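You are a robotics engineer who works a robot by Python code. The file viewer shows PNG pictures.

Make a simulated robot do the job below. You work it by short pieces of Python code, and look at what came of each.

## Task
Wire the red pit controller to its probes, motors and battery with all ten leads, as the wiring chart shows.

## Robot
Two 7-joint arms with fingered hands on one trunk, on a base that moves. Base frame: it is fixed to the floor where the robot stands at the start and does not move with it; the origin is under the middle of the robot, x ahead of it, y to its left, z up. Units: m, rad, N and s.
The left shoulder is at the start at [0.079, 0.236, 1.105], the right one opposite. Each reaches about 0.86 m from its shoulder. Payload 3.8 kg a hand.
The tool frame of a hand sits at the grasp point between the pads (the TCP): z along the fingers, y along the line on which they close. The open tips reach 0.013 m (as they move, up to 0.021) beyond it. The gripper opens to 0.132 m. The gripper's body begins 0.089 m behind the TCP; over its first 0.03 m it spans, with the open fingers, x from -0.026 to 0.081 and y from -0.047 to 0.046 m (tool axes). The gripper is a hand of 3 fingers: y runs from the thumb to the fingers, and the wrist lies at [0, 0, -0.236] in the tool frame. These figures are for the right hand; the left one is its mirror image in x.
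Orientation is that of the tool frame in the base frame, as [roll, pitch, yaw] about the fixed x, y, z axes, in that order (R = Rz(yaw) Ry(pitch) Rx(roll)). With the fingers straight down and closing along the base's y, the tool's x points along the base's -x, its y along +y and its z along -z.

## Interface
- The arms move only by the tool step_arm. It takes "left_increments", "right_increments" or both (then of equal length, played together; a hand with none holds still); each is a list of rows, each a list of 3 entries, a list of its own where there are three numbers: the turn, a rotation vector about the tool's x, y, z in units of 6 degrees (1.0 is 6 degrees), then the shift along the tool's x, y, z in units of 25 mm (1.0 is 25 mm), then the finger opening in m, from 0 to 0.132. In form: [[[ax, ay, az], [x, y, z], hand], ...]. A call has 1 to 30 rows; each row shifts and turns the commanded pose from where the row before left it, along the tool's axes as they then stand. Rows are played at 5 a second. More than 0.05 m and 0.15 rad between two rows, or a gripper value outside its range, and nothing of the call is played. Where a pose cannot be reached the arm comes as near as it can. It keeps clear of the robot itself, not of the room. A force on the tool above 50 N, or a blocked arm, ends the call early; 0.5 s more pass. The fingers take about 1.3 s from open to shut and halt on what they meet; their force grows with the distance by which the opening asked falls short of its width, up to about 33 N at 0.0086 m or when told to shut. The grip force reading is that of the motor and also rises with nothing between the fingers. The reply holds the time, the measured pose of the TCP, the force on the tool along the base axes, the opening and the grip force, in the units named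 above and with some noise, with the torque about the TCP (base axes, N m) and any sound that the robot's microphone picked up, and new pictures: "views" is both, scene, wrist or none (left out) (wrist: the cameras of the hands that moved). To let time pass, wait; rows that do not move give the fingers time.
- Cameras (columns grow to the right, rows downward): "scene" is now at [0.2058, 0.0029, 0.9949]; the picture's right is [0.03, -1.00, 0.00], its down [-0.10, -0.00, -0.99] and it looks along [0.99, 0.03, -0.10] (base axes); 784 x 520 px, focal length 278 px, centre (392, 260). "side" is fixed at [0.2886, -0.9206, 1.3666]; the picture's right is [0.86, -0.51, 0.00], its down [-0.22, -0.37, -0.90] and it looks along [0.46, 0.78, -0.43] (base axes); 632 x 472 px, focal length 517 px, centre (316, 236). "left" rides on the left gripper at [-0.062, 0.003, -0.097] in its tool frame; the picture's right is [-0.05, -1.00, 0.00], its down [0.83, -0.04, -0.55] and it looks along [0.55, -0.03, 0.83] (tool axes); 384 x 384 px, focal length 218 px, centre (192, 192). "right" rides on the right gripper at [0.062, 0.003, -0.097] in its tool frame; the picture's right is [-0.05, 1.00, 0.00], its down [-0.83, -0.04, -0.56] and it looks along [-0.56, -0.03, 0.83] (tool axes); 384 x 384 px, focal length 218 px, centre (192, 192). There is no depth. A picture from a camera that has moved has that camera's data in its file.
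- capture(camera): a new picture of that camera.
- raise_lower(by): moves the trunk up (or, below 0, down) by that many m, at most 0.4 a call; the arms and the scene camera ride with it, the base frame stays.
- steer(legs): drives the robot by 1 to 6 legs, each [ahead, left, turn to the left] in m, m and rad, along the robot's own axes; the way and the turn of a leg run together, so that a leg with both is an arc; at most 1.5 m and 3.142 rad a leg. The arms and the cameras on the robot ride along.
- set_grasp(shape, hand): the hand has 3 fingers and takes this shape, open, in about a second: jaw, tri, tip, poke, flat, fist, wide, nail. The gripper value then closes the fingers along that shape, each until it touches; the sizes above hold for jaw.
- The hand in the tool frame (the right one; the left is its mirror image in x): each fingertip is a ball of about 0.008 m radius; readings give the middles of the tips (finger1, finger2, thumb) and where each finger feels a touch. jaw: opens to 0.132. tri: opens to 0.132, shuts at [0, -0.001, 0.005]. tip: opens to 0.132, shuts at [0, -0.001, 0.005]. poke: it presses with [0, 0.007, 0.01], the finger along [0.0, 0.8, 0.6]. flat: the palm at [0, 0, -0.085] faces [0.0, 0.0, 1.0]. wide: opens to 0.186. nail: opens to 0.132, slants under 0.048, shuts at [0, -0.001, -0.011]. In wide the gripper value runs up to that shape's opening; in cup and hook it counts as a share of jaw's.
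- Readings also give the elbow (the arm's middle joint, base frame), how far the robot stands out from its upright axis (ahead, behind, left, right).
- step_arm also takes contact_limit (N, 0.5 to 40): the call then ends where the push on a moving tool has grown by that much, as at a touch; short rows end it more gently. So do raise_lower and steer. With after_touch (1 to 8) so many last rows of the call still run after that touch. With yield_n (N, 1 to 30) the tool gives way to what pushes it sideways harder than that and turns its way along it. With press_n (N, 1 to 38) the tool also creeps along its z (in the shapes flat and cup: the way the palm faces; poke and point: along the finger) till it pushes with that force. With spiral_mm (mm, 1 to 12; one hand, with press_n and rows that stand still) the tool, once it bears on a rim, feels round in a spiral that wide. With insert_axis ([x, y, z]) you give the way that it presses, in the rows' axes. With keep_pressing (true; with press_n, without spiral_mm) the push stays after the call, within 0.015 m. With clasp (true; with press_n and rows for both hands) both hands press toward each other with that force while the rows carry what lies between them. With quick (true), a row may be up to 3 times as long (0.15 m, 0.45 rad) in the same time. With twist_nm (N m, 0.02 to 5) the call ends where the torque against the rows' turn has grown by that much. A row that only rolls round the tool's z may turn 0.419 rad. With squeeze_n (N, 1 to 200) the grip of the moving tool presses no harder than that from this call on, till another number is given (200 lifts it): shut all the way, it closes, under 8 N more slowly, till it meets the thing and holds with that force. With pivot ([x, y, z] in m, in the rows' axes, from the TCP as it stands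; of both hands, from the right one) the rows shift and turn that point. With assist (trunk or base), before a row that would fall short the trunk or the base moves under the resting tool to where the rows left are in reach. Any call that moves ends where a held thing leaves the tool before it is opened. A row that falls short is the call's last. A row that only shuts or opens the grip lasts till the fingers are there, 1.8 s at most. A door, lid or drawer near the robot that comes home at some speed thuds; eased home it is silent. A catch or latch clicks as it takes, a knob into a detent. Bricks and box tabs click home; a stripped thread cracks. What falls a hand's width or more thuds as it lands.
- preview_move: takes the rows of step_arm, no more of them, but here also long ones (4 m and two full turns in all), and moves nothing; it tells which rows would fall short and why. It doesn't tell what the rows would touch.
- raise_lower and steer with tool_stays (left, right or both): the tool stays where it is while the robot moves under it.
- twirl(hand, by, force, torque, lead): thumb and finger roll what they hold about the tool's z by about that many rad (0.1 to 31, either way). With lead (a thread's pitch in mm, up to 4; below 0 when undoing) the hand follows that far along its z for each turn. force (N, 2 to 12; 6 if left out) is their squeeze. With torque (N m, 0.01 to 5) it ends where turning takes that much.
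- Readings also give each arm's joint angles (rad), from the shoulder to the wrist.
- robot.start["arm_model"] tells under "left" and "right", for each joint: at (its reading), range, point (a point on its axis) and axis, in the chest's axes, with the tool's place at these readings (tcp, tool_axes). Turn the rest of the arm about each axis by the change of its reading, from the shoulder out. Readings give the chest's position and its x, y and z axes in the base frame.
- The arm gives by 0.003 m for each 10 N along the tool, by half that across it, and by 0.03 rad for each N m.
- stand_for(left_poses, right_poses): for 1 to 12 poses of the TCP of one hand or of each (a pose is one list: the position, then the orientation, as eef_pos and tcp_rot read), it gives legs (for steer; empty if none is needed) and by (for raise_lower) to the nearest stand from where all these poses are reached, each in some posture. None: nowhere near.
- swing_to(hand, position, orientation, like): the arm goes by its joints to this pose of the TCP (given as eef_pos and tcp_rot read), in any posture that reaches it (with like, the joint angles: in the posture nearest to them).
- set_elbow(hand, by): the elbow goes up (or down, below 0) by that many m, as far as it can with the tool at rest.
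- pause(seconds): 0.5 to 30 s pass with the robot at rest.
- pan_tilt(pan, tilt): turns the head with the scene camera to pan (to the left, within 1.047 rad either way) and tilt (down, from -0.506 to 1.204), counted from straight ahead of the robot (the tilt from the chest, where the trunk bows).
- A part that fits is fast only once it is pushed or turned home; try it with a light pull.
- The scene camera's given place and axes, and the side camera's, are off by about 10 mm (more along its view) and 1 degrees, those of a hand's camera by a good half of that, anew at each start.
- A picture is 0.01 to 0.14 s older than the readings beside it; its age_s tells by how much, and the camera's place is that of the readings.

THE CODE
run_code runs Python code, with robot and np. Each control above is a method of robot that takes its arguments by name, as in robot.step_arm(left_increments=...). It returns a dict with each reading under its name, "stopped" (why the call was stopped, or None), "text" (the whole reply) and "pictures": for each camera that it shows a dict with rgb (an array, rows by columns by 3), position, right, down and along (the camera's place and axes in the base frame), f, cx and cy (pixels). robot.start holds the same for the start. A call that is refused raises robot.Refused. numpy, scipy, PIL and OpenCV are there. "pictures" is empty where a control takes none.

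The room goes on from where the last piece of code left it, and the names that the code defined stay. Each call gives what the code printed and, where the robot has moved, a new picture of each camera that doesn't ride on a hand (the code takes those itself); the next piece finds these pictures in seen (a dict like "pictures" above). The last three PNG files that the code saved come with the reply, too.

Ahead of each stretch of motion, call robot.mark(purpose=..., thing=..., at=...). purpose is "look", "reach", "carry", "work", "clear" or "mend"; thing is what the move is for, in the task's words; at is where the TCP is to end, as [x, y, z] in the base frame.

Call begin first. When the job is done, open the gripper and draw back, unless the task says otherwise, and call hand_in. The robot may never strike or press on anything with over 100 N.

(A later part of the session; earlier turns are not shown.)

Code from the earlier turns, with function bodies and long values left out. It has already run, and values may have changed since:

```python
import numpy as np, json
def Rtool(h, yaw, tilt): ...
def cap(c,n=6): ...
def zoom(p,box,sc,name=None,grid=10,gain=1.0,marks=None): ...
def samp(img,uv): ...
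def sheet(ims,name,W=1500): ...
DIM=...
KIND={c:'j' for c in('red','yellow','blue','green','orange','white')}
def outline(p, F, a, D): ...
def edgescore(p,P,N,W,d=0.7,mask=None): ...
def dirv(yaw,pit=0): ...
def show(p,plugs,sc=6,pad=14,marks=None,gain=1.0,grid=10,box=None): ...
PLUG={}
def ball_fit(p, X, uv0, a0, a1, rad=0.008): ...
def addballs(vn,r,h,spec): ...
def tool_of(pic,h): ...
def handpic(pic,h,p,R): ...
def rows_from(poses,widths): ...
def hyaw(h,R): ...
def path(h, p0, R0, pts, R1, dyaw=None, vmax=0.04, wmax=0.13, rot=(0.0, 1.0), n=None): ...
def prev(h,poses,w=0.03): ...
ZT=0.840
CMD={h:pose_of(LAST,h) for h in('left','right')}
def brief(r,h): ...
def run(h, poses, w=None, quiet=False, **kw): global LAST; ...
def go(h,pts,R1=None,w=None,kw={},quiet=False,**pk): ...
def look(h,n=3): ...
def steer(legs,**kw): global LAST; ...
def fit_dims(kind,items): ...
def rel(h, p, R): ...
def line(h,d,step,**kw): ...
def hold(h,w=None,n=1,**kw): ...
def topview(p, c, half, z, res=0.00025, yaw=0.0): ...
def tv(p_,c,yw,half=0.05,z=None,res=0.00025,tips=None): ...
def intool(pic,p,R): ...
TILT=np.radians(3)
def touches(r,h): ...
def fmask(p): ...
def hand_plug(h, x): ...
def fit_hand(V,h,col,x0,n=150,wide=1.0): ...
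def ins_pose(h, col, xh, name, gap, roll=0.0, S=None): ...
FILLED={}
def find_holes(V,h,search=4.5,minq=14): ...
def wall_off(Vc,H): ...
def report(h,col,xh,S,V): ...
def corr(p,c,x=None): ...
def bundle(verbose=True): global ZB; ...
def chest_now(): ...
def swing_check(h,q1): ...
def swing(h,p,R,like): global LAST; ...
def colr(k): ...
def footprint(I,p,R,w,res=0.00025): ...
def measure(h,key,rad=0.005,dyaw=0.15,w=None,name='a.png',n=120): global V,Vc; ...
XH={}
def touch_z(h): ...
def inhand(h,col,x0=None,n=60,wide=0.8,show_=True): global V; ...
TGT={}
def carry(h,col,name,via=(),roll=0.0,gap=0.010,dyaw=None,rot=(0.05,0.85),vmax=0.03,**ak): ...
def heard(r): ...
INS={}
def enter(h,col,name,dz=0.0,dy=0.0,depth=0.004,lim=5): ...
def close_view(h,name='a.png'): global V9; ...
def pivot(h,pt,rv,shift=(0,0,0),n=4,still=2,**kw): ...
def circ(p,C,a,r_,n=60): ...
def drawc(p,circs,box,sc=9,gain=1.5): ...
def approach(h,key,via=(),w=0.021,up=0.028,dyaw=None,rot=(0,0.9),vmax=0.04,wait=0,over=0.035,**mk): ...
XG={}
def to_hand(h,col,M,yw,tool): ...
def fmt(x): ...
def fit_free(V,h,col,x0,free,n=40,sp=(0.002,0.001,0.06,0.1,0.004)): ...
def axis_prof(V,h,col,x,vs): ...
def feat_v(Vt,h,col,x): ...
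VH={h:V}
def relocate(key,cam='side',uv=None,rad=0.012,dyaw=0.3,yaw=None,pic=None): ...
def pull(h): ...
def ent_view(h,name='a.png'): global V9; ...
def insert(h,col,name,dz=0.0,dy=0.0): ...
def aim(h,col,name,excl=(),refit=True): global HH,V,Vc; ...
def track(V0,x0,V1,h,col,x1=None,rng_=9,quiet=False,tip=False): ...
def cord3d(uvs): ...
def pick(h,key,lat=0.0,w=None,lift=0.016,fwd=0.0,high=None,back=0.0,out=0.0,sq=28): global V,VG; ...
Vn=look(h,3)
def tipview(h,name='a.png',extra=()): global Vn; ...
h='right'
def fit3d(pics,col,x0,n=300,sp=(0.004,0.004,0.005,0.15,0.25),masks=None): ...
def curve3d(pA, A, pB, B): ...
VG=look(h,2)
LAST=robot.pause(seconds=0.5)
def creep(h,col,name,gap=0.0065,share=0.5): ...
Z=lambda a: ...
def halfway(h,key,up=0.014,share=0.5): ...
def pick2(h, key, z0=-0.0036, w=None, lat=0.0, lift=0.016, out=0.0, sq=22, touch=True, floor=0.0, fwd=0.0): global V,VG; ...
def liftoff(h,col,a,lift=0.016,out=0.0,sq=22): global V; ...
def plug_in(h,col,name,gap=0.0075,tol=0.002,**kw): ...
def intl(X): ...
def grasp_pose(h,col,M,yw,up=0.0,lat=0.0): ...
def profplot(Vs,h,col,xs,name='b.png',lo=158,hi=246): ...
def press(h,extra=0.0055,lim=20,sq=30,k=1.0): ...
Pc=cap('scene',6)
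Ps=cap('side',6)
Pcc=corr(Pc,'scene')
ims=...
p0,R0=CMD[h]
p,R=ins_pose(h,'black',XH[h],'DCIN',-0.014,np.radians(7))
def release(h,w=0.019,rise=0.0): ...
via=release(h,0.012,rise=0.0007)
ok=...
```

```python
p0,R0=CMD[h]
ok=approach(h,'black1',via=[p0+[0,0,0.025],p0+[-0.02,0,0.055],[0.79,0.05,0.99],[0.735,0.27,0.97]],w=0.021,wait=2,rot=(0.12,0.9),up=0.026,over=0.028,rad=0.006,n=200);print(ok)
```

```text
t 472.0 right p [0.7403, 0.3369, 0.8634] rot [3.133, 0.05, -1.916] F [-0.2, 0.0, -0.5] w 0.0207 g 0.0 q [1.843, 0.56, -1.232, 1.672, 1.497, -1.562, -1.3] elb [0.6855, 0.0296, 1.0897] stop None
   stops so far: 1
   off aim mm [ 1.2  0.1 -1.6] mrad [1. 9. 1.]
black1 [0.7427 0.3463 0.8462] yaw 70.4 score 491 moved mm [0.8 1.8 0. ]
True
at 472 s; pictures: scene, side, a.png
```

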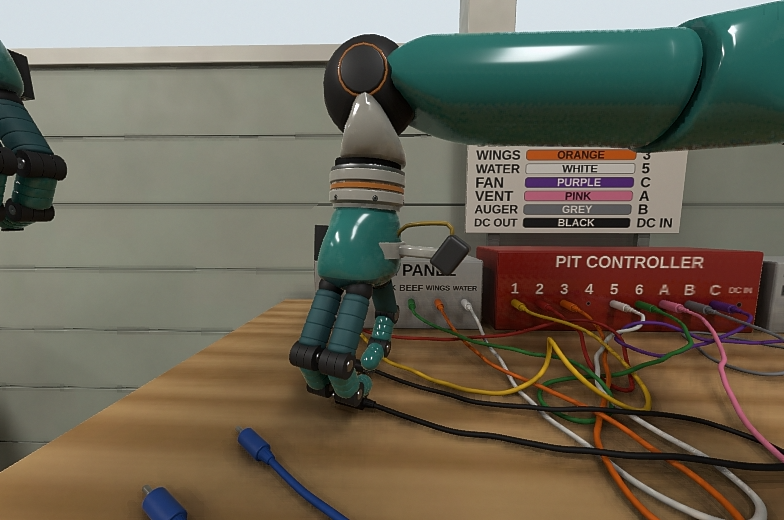

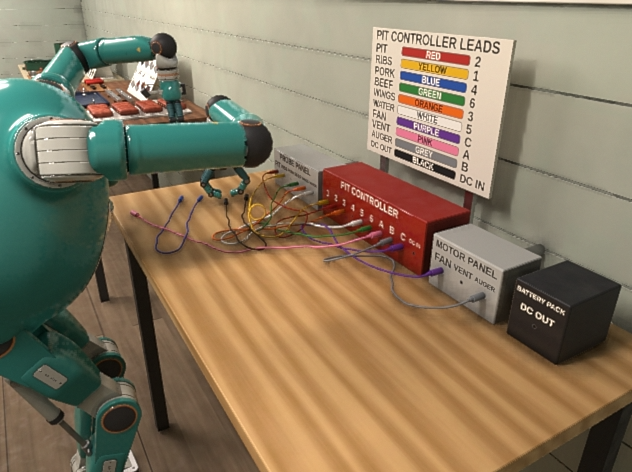

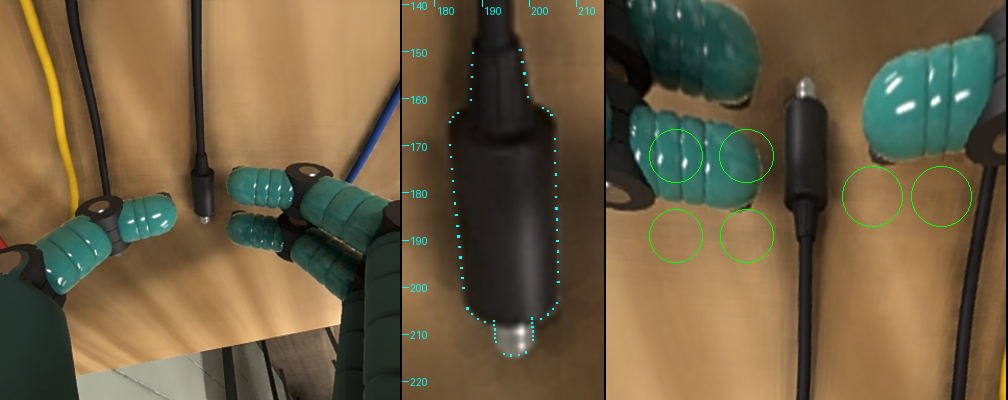

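```python
ok=pick(h,'black1',high=0.004,sq=26,fwd=-0.001);print(ok)
```

```text
down [0.7374, 0.3378, 0.8397] [0.7, -0.4, -0.5] still off [ 1.3 -0.6  0. ] score 408
touch [0.7386, 0.3378, 0.8377] [-0.6, 0.6, 3.1] 2.43
shut [0.7388, 0.3378, 0.8407] [-0.18, -0.05, 0.3] 0.0063 5.6 [[0.0114, 0.0033, -0.0086], [-0.0099, 0.0052, -0.0065], [-0.002, -0.0076, -0.0067]]
on table: s 22.9 y -0.8 yaw -3.0 pitch -3.0 z0 -5.5 264
lifted 0.0036 25.9 [[0.008, 0.0014, -0.0048], [-0.0095, 0.0057, -0.0046], [-0.0036, -0.0062, -0.0053]] None
edges moved px [-0.2 -0.2] match [0.83 0.99] -> s 22.9 y -1.1 yaw -1.1 pitch -2.9 z0 -5.3
True
at 478 s; pictures: scene, side, b.png
```

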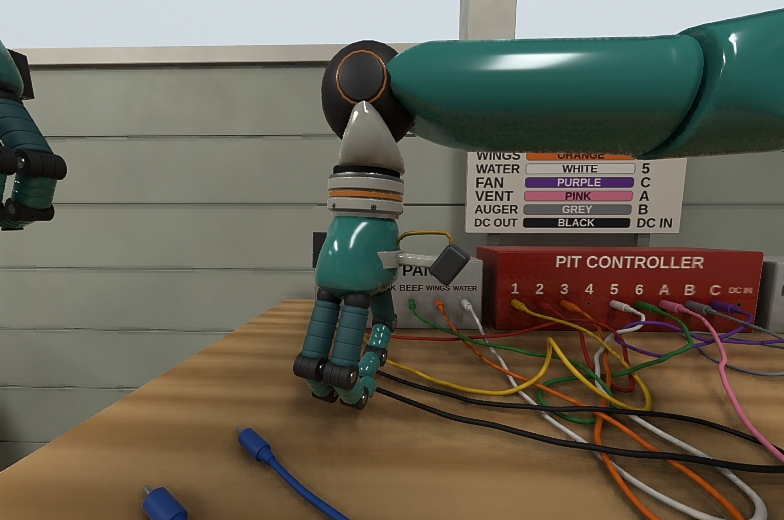

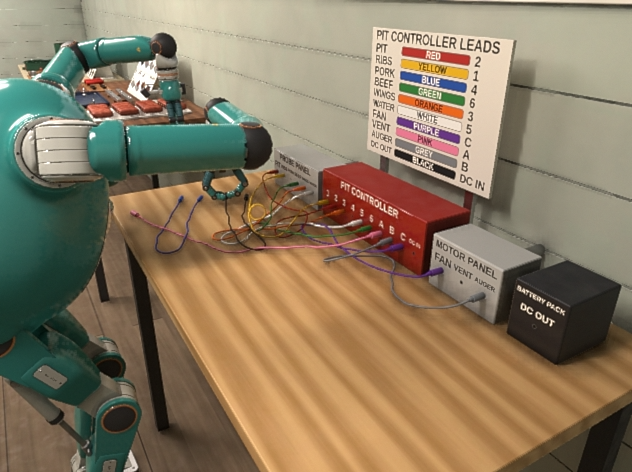

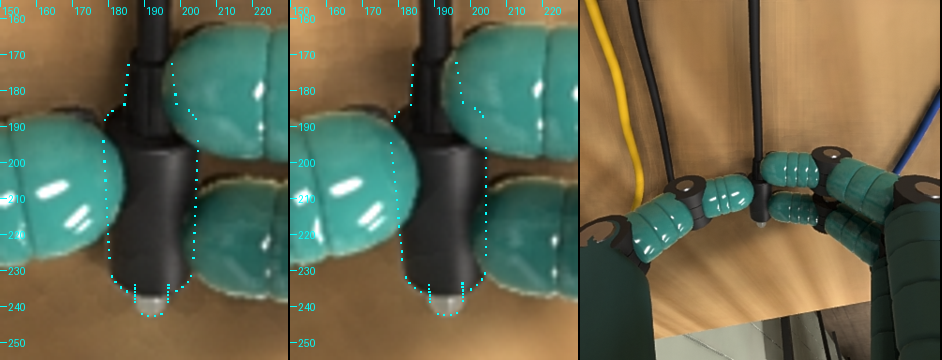

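```python
p0,R0=CMD[h];R1=Rtool(h,np.radians(-15),TILT)
ps=path(h,p0,R0,[p0+[-0.015,-0.03,0.08],[0.70,0.17,1.06],[0.71,0.03,1.08],[0.745,-0.07,1.04]],R1,vmax=0.028,rot=(0.15,0.9))
t=prev(h,ps[:31],0.0);print(len(ps),t[:200])
if t.startswith('every'):
    robot.mark(purpose="carry",thing="black lead's plug, to socket DC IN",at=[0.892,-0.207,0.88])
    run(h,ps,0.0)
    if not LAST['stopped']: steer([[0,-0.085,0]],contact_limit=4)
Ps=cap('side',4);Vx=look(h);x,Vt=track(VH[h],XH[h],Vx,h,'black',rng_=6);sheet([zoom(Ps,(110,150,410,320),3.3,grid=20,gain=1.1),zoom(Vx,(0,0,384,384),490/384,grid=0)],'a.png')
```

```text
22 every row is in reach
right fingertips at the last pose, as now bent (base frame): [[0.737, -0.059, 1.05], [0.761, -0.063, 1.05], [0.744, -0.082, 1.052]]
t 482.6 right p [0.7462, -0.0698, 1.0392] rot [-3.135, 0.055, 2.889] F [0.0, -0.4, 0.0] w 0.0027 g 26.0 q [1.873, 1.653, -1.075, 1.838, 1.847, -1.775, -0.644] elb [0.4935, -0.2284, 1.2005] stop None
   right_touch: [[0.0086, 0.0018, -0.0049], [-0.011, 0.0047, -0.0063], [-0.0016, -0.0069, -0.0057]]
   stops so far: 1
   off aim mm [ 1.2  0.2 -0.8] mrad [-7. -1.  9.]
base [0.2871, 0.2059, -0.0] chest [0.3174, 0.2061, 1.1049] [0.9184, -0.0012, -0.3955] None
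edges moved px [-0.   2.1] match [0.84 0.99] -> s 22.9 y -0.8 yaw -1.0 pitch -0.2 z0 -6.0
at 485 s; pictures: scene, side, a.png
```

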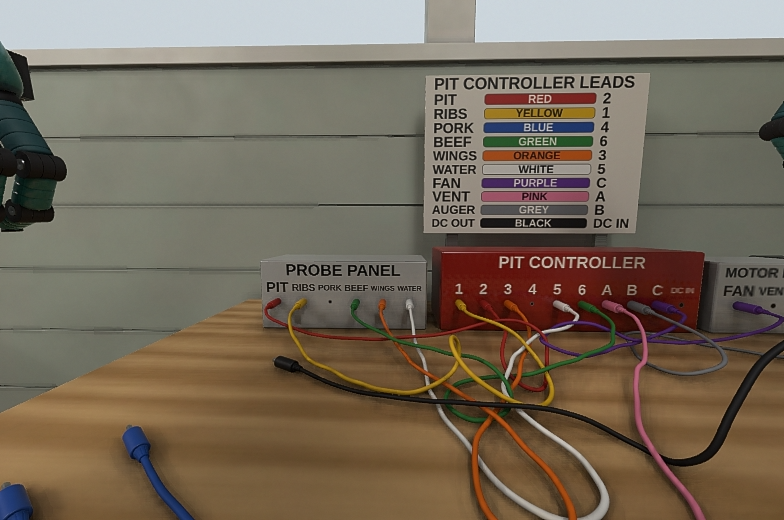

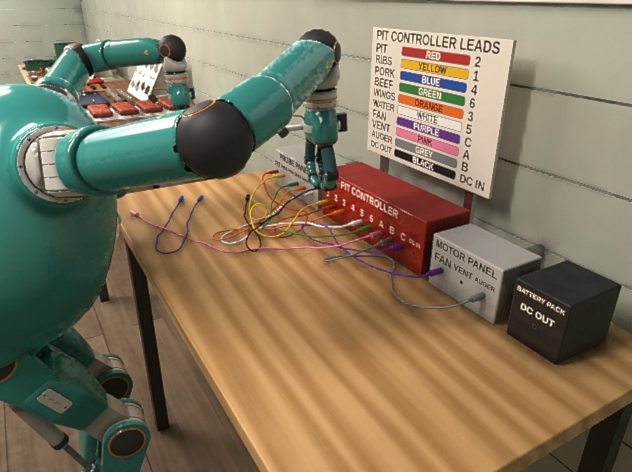

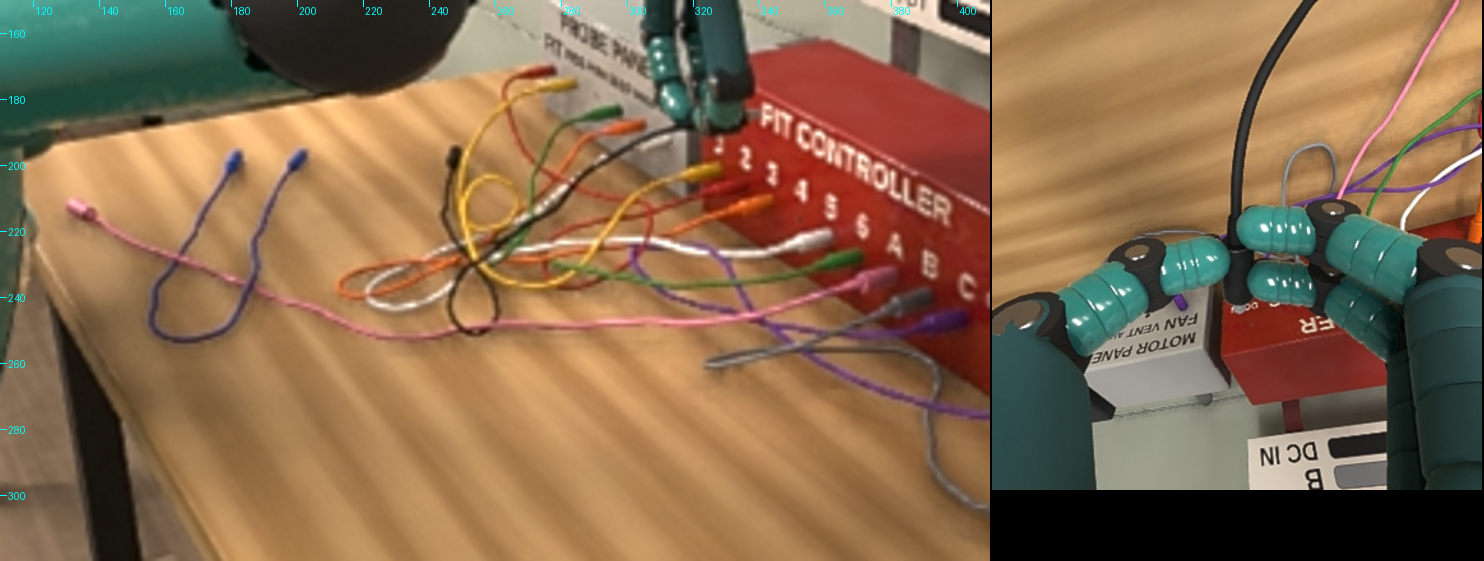

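```python
XH[h]=x;VH[h]=Vx
carry(h,'black','DCIN',roll=np.radians(11),vmax=0.022,gap=0.016,rot=(0.0,0.8))
V=look(h,6);profplot([VG,VH[h],V],h,'black',[XG[h],XH[h],XH[h]])
```

```text
t 487.7 right p [0.8866, -0.2046, 0.8781] rot [2.954, 0.006, -3.127] F [-0.3, -1.0, 0.2] w 0.0014 g 26.3 q [1.651, 1.279, -1.19, 1.044, 1.822, -1.513, -1.45] elb [0.5864, -0.2627, 1.1194] stop None
   right_touch: [[0.009, 0.0014, -0.0051], [-0.0097, 0.0053, -0.0055], [-0.0025, -0.0054, -0.0055]]
   stops so far: 1
   off aim mm [ 0.6  0.1 -1.1] mrad [-4.  2. -2.]
touch [[0.009, 0.0014, -0.0051], [-0.0097, 0.0053, -0.0055], [-0.0025, -0.0054, -0.0055]]
holes ['DCIN'] offset mm [-0.6  1.  -0.6] res px [-0.  0.]
socket minus pin tip mm [14.8  0.9  0.6] plug yaw, pitch deg [-0.1 -0.1]
edges moved px [0. 0.] match [0.94 0.91] -> s 22.9 y -0.8 yaw -1.6 pitch -0.3 z0 -6.0
socket minus pin tip mm [14.8  1.2  0.7] plug yaw, pitch deg [-0.7 -0.2]
at 488 s; pictures: scene, side, a.png, b.png
```

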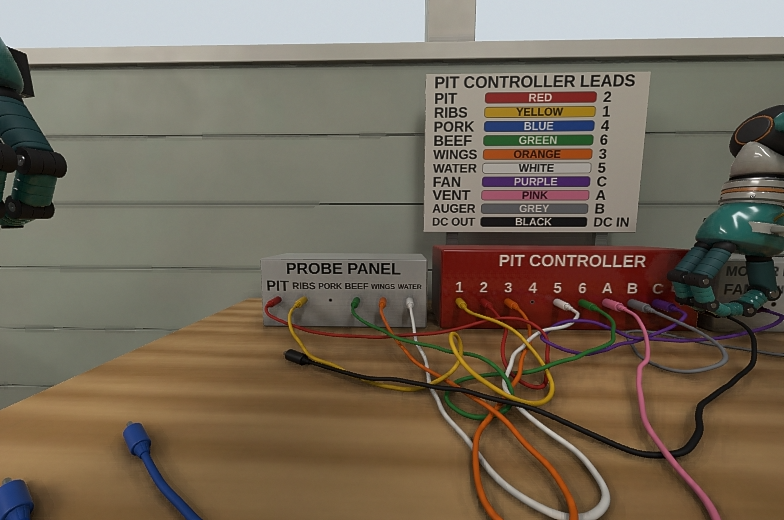

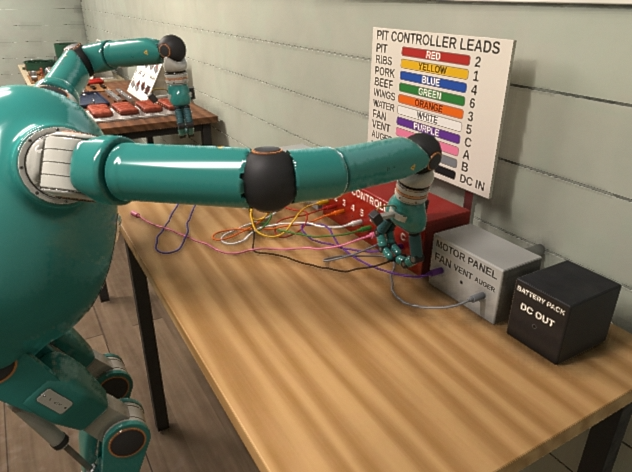

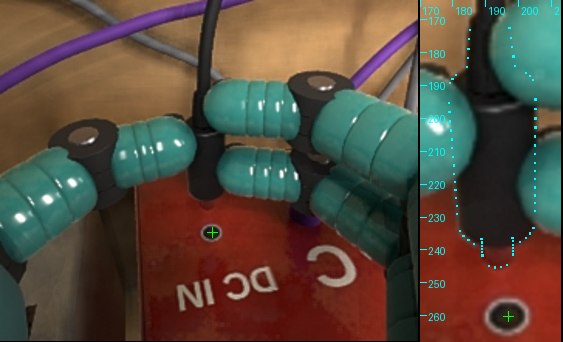

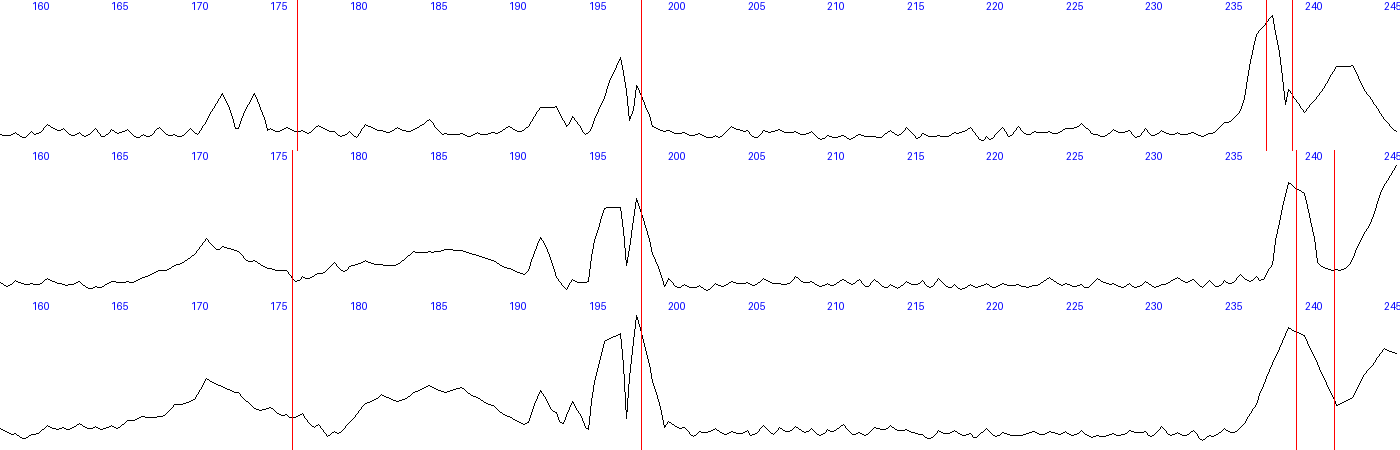

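```python
XH[h][3]=np.radians(0.2);XH[h][4]=-0.0058;VH[h]=V
print(plug_in(h,'black','DCIN'))
```

```text
crept; off aim [2.5 0.5 0.4]
touch [[0.0089, 0.0022, -0.0055], [-0.0107, 0.0054, -0.0061], [-0.0021, -0.006, -0.0042]]
holes ['DCIN'] offset mm [ 0.1 -0.4  0.1] res px [ 0. -0.]
socket minus pin tip mm [ 6.1 -1.8 -0.5] plug yaw, pitch deg [-0.8  0.3]
edges moved px [ 0.  -0.1] match [0.99 0.99] -> s 22.9 y -0.8 yaw -1.3 pitch 0.1 z0 -5.8
socket minus pin tip mm [ 6.1 -2.  -0.5] plug yaw, pitch deg [-0.5  0.3]
not lined up yet
False
at 489 s; pictures: scene, side, a.png
```

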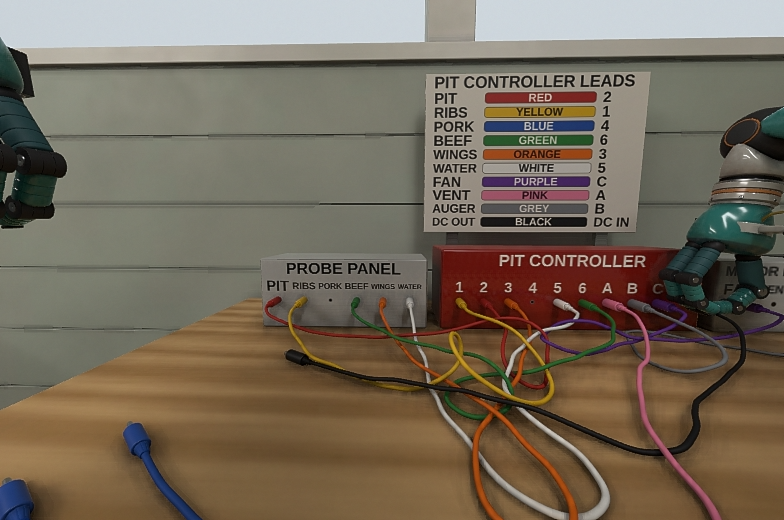

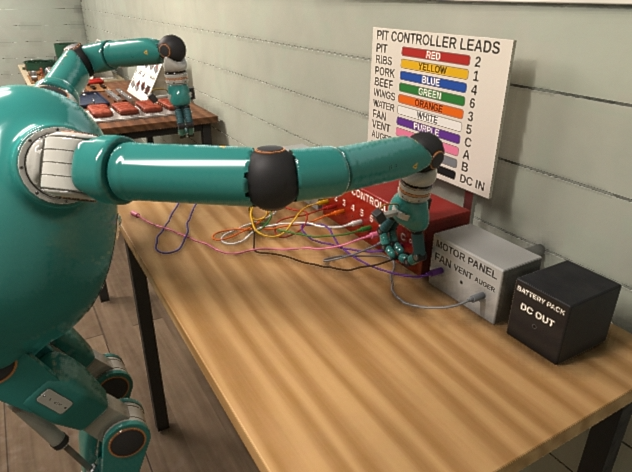

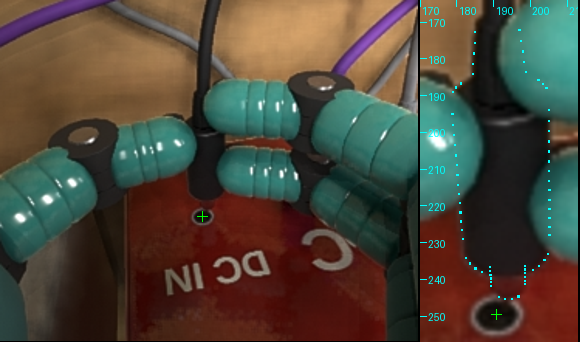

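```python
def mouth(h,col,name,gap=0.002,k=0.9):
    F,a=hand_plug(h,XH[h]);pm,Rm=V['tool'];tip=pm+Rm@(F+a*DIM[KIND[col]]['lp']);d=TGT[h]-tip;p0,R0=CMD[h]
    INS[h]=dict(home=pm[0]+d[0]+DIM[KIND[col]]['lp'],wall=pm[0]+d[0],name=name,col=col)
    robot.mark(purpose="work",thing=f"{col} lead's plug, into socket {name}",at=[float(v) for v in pm+d+[DIM[KIND[col]]['lp'],0,0]])
    p1=p0+[d[0]-gap,k*d[1],k*d[2]];run(h,[(p0,R0),(p0+[0.4,0.8,0.8]*(p1-p0),R0),(p1,R0),(p1,R0)],0.0,contact_limit=4);tipview(h)
mouth(h,'black','DCIN')
```

```text
t 489.3 right p [0.9, -0.2041, 0.8786] rot [2.952, 0.008, -3.128] F [-0.1, 0.6, 0.5] w 0.0014 g 25.9 q [1.672, 1.227, -1.19, 0.951, 1.808, -1.529, -1.485] elb [0.6001, -0.2508, 1.1159] stop None
   right_touch: [[0.0093, 0.0018, -0.0058], [-0.0099, 0.0045, -0.0057], [-0.002, -0.0062, -0.0053]]
   stops so far: 1
   off aim mm [ 2.4  1.1 -0.5] mrad [-2. -0. -3.]
tip [ 0.9312 -0.2062  0.8843] px [194.  241.9] target px [193.  245.9]
at 489 s; pictures: scene, side, a.png
```

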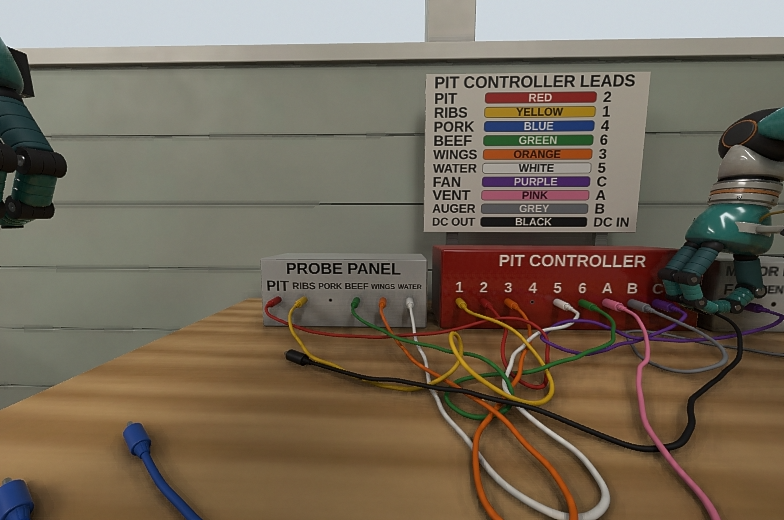

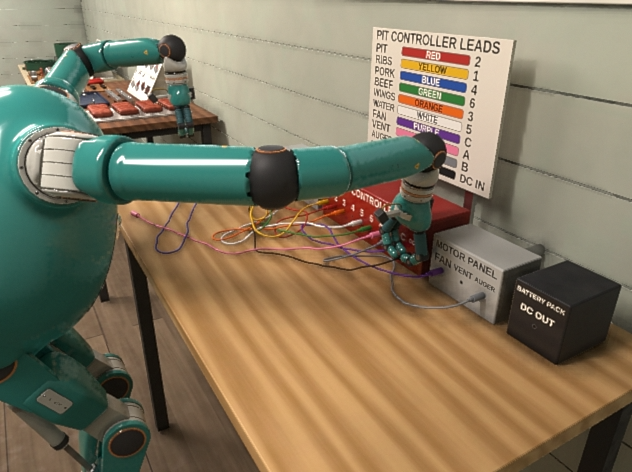

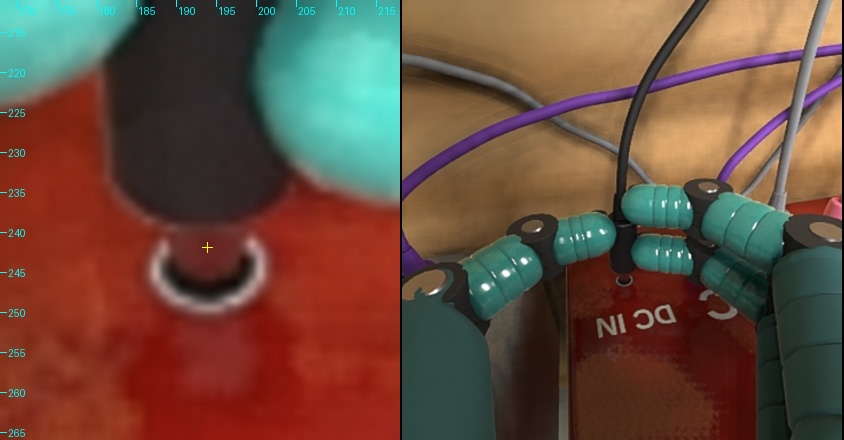

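```python
def seat(h,go_=0.0052,**pk):
    global V
    V=Vn;p0,R0=CMD[h]
    run(h,[(p0,R0)]+[(p0+[x,0,0],R0) for x in list(np.arange(0.0013,go_+1e-4,0.0013))+[go_]],0.0,contact_limit=6,quiet=True)
    dep=LAST[h+'_eef_pos'][0]-INS[h]['wall'];print('depth %.1f'%(dep*1000),LAST[h+'_wrist_force'],'stopped' if LAST['stopped'] else '')
    x=ent_view(h)
    if dep>0.0012 and abs(x[3]-XH[h][3])<0.035:
        ok=press(h,**pk);ent_view(h)
        return ok and pull(h)>1.5
    return False
print(seat(h,extra=0.004,lim=18))
```

```text
depth 0.9 [-3.5, 0.3, 0.0] 
edges moved px [-0.4 -1.4] match [0.89 0.91] -> s 22.9 y -0.7 yaw -1.2 pitch -1.0 z0 -5.2
False
at 491 s; pictures: scene, side, a.png
```

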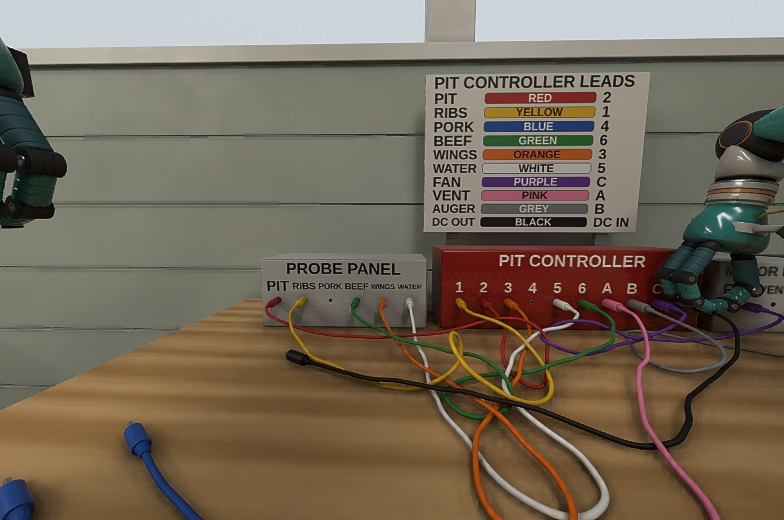

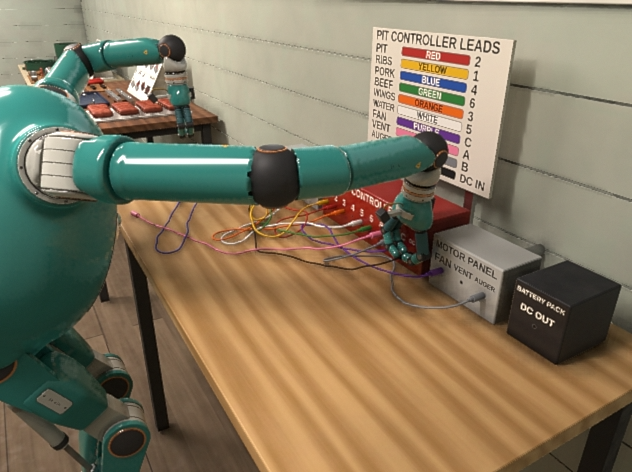

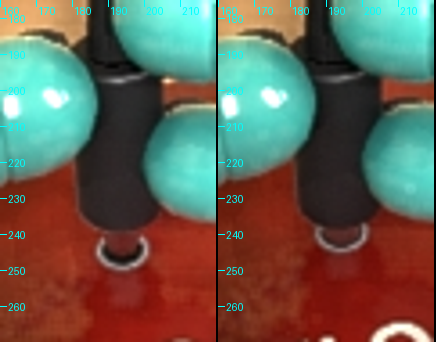

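```python
p0,R0=CMD[h];go_=INS[h]['home']-LAST[h+'_eef_pos'][0]+0.0035;n=int(np.ceil(go_/0.0016))
run(h,[(p0,R0)]+[(p0+R0[:,2]*0.0006*np.array([0,1,1])+[go_*i/n,0,0],R0) for i in list(range(1,n+1))+[n,n]],0.0,contact_limit=18,squeeze_n=30,quiet=True)
print('to home %.1f'%((INS[h]['home']-LAST[h+'_eef_pos'][0])*1000),LAST.get(h+'_mean force',LAST[h+'_wrist_force']),LAST['stopped'],heard(LAST));ok=any('snap' in l for l in heard(LAST));ent_view(h)
if ok: print(pull(h))
```

```text
to home 0.2 [-14.38, 2.74, 1.68] None ['heard: snap']
edges moved px [-0.9 -0.4] match [0.94 0.99] -> s 22.9 y -0.5 yaw -0.6 pitch 1.1 z0 -5.3
pull [5.77, 0.45, -0.21] [] [0.9101, -0.2049, 0.8796]
5.77
at 494 s; pictures: scene, side, a.png
```

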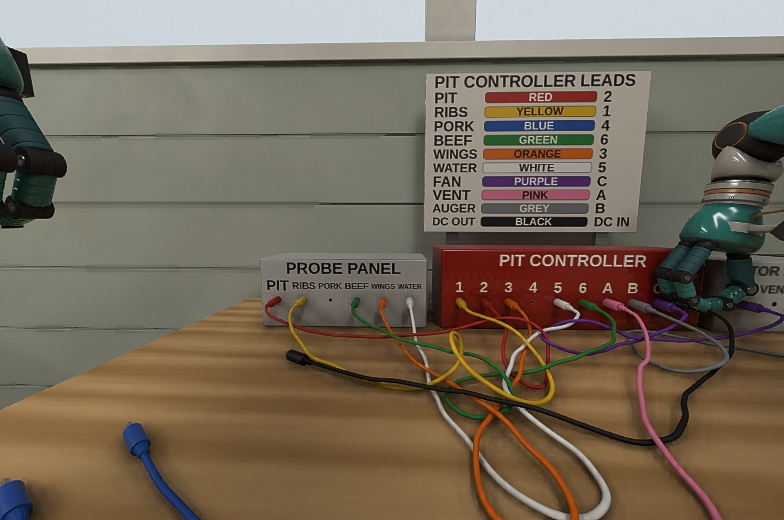

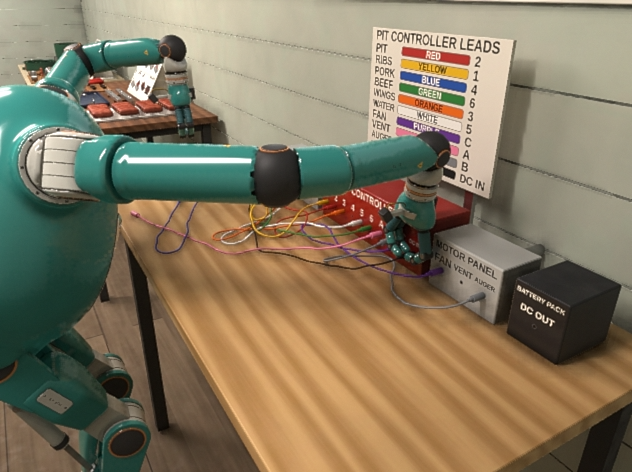

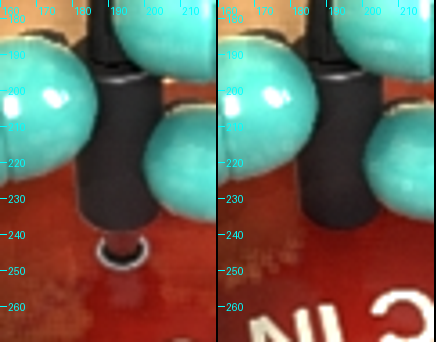

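```python
Pc=cap('scene',6);Pcc=corr(Pc,'scene')
ims=[relocate('black2','scene',uv=(296.5,357.5),yaw=52,pic=Pc,dyaw=0.3)]
sheet(ims+[topview(Pcc,np.array([0.80,0.29,0]),0.12,ZT+0.003,0.0005),zoom(Pc,(260,300,420,410),4.5,grid=10,gain=1.3)],'b.png')
via=release(h,0.016)
ok=approach(h,'black2',via=via+[[0.80,-0.08,0.99],[0.79,0.26,0.98]],w=0.021,wait=2,rot=(0.12,0.9),up=0.034,over=0.028,rad=0.006,n=200);print(ok)
```

```text
black2 [0.8158 0.3349 0.8462] 59 816 moved [ 12. -14.   0.]
released 0.0171 [-0.2, 0.6, 0.9] None []
t 499.1 right p [0.8117, 0.3282, 0.8718] rot [-3.137, 0.048, -2.125] F [-0.3, 1.4, 0.8] w 0.0199 g 0.1 q [2.0, 0.279, -1.323, 1.094, 1.569, -1.499, -1.351] elb [0.6785, 0.0491, 1.1155] stop None
   stops so far: 1
   off aim mm [ 0.1  0.3 -1.2] mrad [-6. -2. -5.]
black2 [0.8166 0.3361 0.8462] yaw 58.6 score 673 moved mm [0.8 1.2 0. ]
True
at 499 s; pictures: scene, side, b.png, a.png
```

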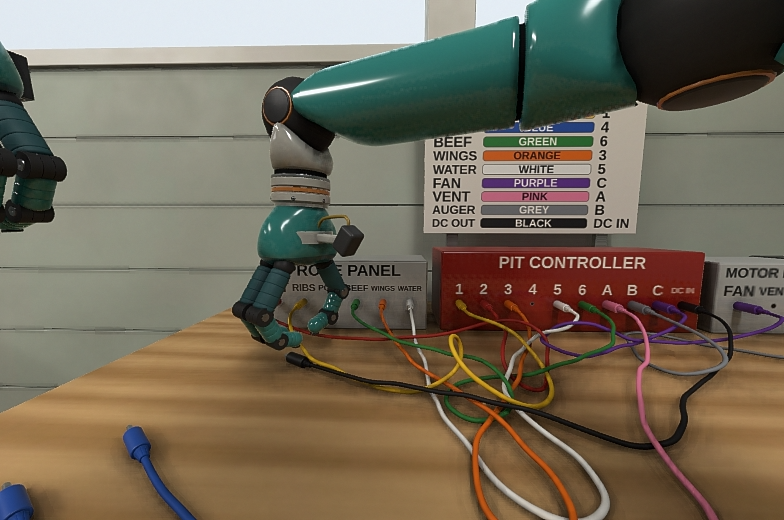

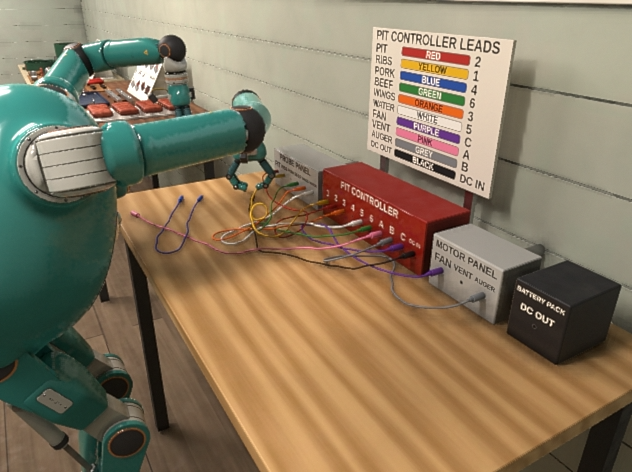

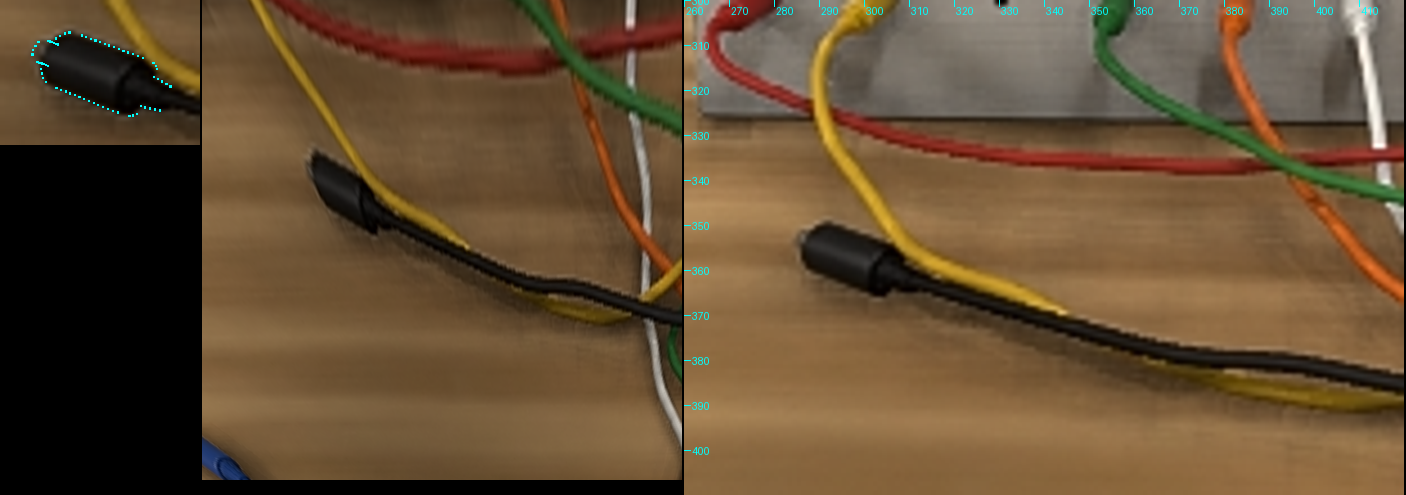

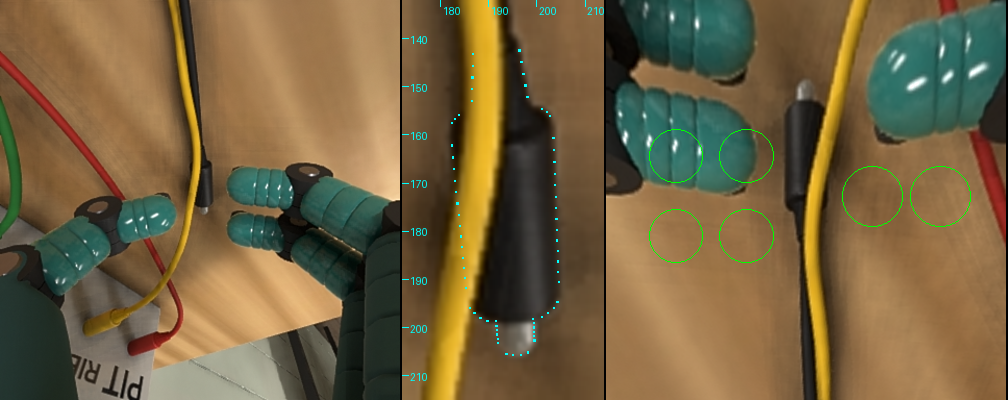

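```python
Pc=cap('scene',8);Pcc=corr(Pc,'scene');V=look(h,4);Vc=corr(V,h)
def trace(p,pts,colsel,axis=0,half=6):
    # refine points of a cord across the picture's u (axis 0) or v (axis 1) by colour
    im=np.asarray(p['rgb'],float);out=[]
    for u,v in pts:
        t=np.arange(-half,half+0.01,0.25);q=np.stack([u+t*(axis==0),v+t*(axis==1)],1);c=np.stack([samp(im[...,k],q) for k in range(3)],1);w=np.clip(colsel(c),0,None)**2;m=(w*t).sum()/(w.sum()+1e-9);out.append((u+m*(axis==0),v+m*(axis==1)))
    return out
ysel=lambda c:(c[:,1]-c[:,2])/(c[:,0]+1)-0.45
A=trace(Vc,[(170,20),(173,60),(178,100),(186,130),(189,150),(188,170),(186,190),(183,210),(179,230),(172,250)],ysel)
B=trace(Pcc,[(290,320),(291,328),(295,336),(300,344),(305,351)],ysel,half=3)+trace(Pcc,[(312,357),(320,361),(330,364.5),(340,368)],ysel,axis=1,half=3)
print(np.round(B,1))
Y=curve3d(Vc,[tuple(np.round(a,1)) for a in A],Pcc,B)
M,yw=PLUG['black2'];l=dirv(yw+np.pi/2)
print(np.round(np.stack([(Y-M)@dirv(yw),(Y-M)@l,Y[:,2]-ZT],1)*1000,1))
sheet([zoom(V,(100,0,290,330),2.2,grid=20,marks=A),zoom(Pc,(260,300,420,410),5,grid=10,gain=1.3,marks=B)],'a.png')
```

```text
[[290.  320. ]
 [290.8 328. ]
 [295.  336. ]
 [300.  344. ]
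 [304.6 351. ]
 [312.  358.2]
 [320.  362.6]
 [330.  366.5]
 [340.  369.5]]
(np.float64(169.2), np.float64(20.0)) [0.7814 0.2687 0.8548] 9.31
(np.float64(174.3), np.float64(60.0)) [0.7883 0.2802 0.8503] 0.03
(np.float64(180.7), np.float64(100.0)) [0.7958 0.2949 0.8505] 0.08
(np.float64(187.2), np.float64(130.0)) [0.8013 0.3079 0.8528] 0.07
(np.float64(189.1), np.float64(150.0)) [0.8062 0.3165 0.8551] 0.07
(np.float64(187.5), np.float64(170.0)) [0.813  0.3246 0.8576] 0.08
(np.float64(184.3), np.float64(190.0)) [0.8205 0.3321 0.8616] 0.09
(np.float64(179.8), np.float64(210.0)) [0.8293 0.3399 0.8654] 0.12
(np.float64(175.5), np.float64(230.0)) [0.8379 0.3476 0.8701] 0.08
(np.float64(168.1), np.float64(250.0)) [0.8491 0.3552 0.8744] 0.05
[[-75.9  -5.1  14.8]
 [-62.5  -4.9  10.3]
 [-46.   -3.7  10.5]
 [-32.1  -1.6  12.8]
 [-22.2  -1.3  15.1]
 [-11.7  -2.9  17.6]
 [ -1.4  -5.4  21.6]
 [  9.8  -8.9  25.4]
 [ 20.9 -12.2  30.1]
 [ 33.2 -17.8  34.4]]
at 499 s; pictures: a.png
```

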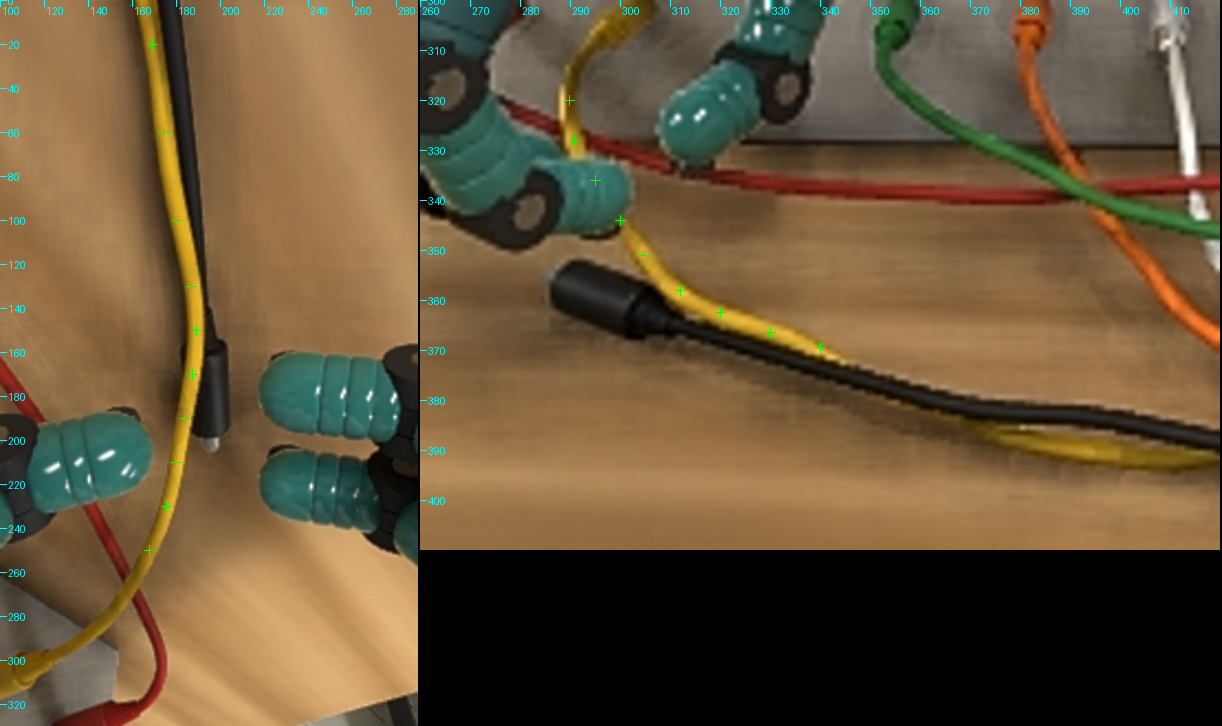

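```python
M,yw=PLUG['black2'];a=dirv(yw);l=dirv(yw+np.pi/2);g,R=grasp_pose(h,'black',M,yw);g,R=rel(h,g,R);p0,R0=CMD[h]
Q=lambda s,y,z:(np.array([g[0],g[1],0])+a*s+l*y+[0,0,z+(g[2]-0.839)],R)
ps=[(p0,R0),Q(0.002,0.012,0.875),Q(0.005,0.030,0.877),Q(0.007,0.044,0.877),Q(0.008,0.048,0.874),Q(0.008,0.048,0.870),Q(0.008,0.044,0.8685),Q(0.008,0.036,0.868),Q(0.007,0.027,0.868),Q(0.005,0.018,0.868),Q(0.003,0.011,0.867),Q(0.002,0.008,0.866)]
ws=[0.021,0.021,0.035,0.05,0.05,0.05,0.05,0.05,0.05,0.05,0.05]
t=prev(h,ps,0.05);print(t[:80])
if t.startswith('every'): run(h,ps,ws)
print(LAST['right_fingertips'])
V=look(h);Vc=corr(V,h);Pc=cap('scene',4)
sheet([zoom(V,(0,0,384,384),1.6,grid=20),zoom(Pc,(240,280,400,400),5,grid=10,gain=1.3)],'a.png')
```

```text
every row is in reach
right fingertips at the last pose, as now bent (base frame
t 501.5 right p [0.8073, 0.3351, 0.8672] rot [3.14, 0.057, -2.115] F [0.9, -0.1, 0.9] w 0.05 g 0.1 q [1.986, 0.262, -1.309, 1.091, 1.548, -1.496, -1.351] elb [0.6772, 0.05, 1.1086] stop None
   stops so far: 1
   off aim mm [0.9 0.4 0. ] mrad [-1. -3. -1.]
[[0.0118, 0.0333, -0.0093], [-0.0123, 0.0328, -0.0088], [0.0001, -0.0338, -0.0106]]
at 502 s; pictures: scene, side, a.png
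```

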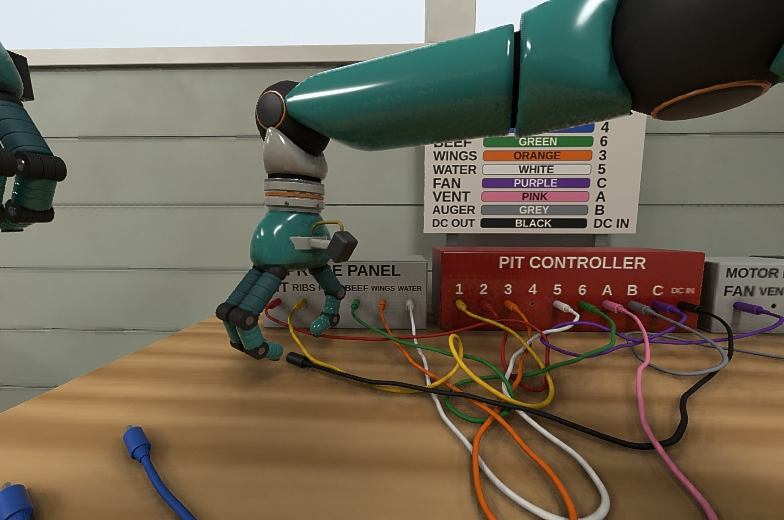

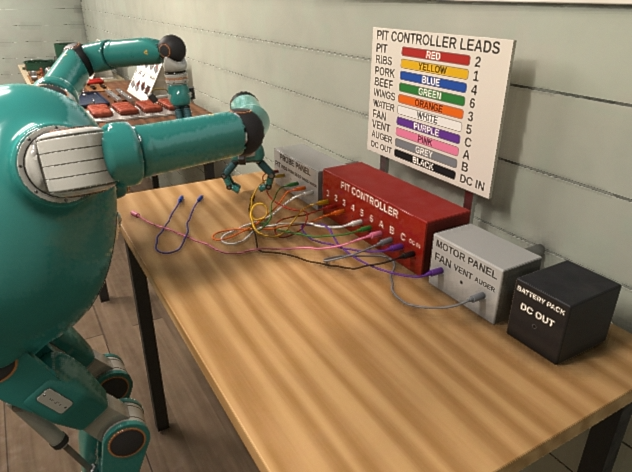

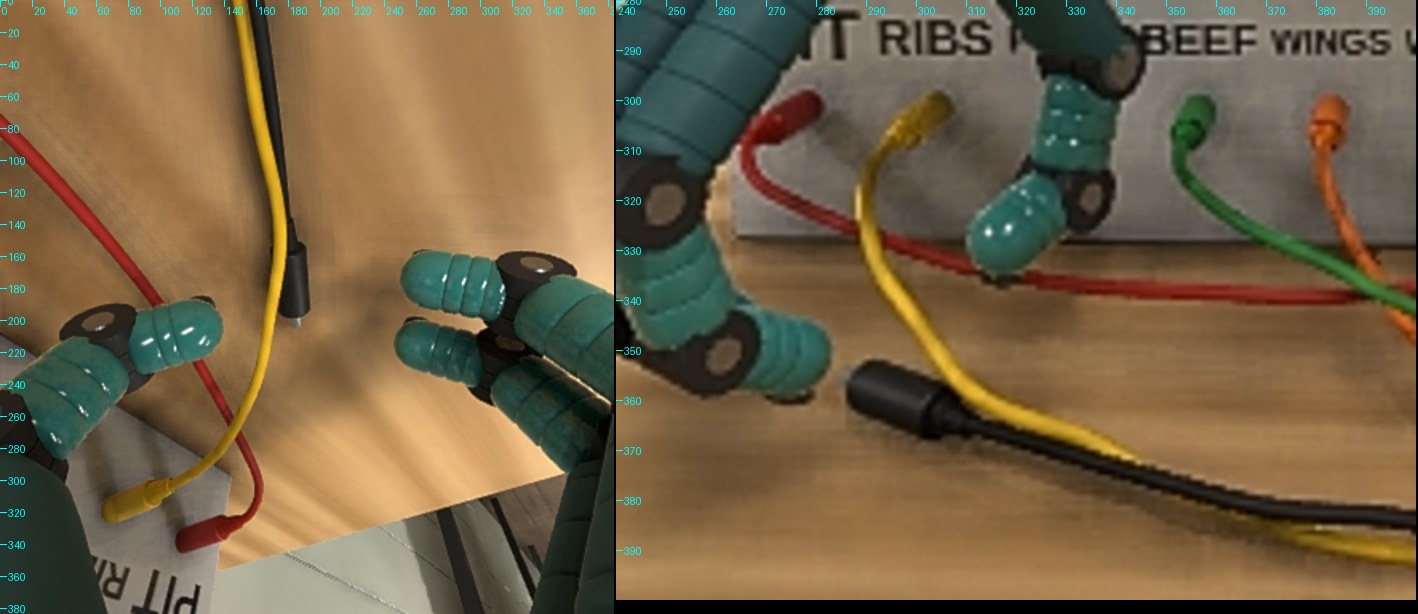

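```python
g,R=grasp_pose(h,'black',M,yw);g,R=rel(h,g,R);p0,R0=CMD[h]
Q=lambda s,y,z:(np.array([g[0],g[1],0])+a*s+l*y+[0,0,z+(g[2]-0.839)],R)
robot.mark(purpose="mend",thing="black lead's plug, with the yellow cord over it",at=[float(v) for v in g])
ps=[(p0,R0),Q(0.007,0.014,0.870),Q(0.012,0.020,0.870),Q(0.014,0.022,0.866),Q(0.014,0.022,0.860),Q(0.013,0.022,0.855),Q(0.012,0.021,0.8525),Q(0.010,0.015,0.852),Q(0.007,0.009,0.8505),Q(0.003,0.004,0.848),Q(0.0,0.001,0.8455),Q(-0.001,0.0,0.845),Q(-0.001,0.0,0.845)]
run(h,ps,0.021)
V=look(h);Vc=corr(V,h);Pc=cap('scene',4)
sheet([zoom(V,(0,0,384,384),1.6,grid=20),zoom(Pc,(240,280,400,400),5,grid=10,gain=1.3)],'a.png')
```

```text
t 504.0 right p [0.8127, 0.3279, 0.8443] rot [3.14, 0.057, -2.115] F [0.5, 0.7, -0.3] w 0.0206 g 0.0 q [1.957, 0.269, -1.34, 1.093, 1.539, -1.456, -1.363] elb [0.6788, 0.048, 1.0995] stop None
   stops so far: 1
   off aim mm [ 1.8  0.1 -0.7] mrad [ 3. -4.  2.]
at 504 s; pictures: scene, side, a.png
```

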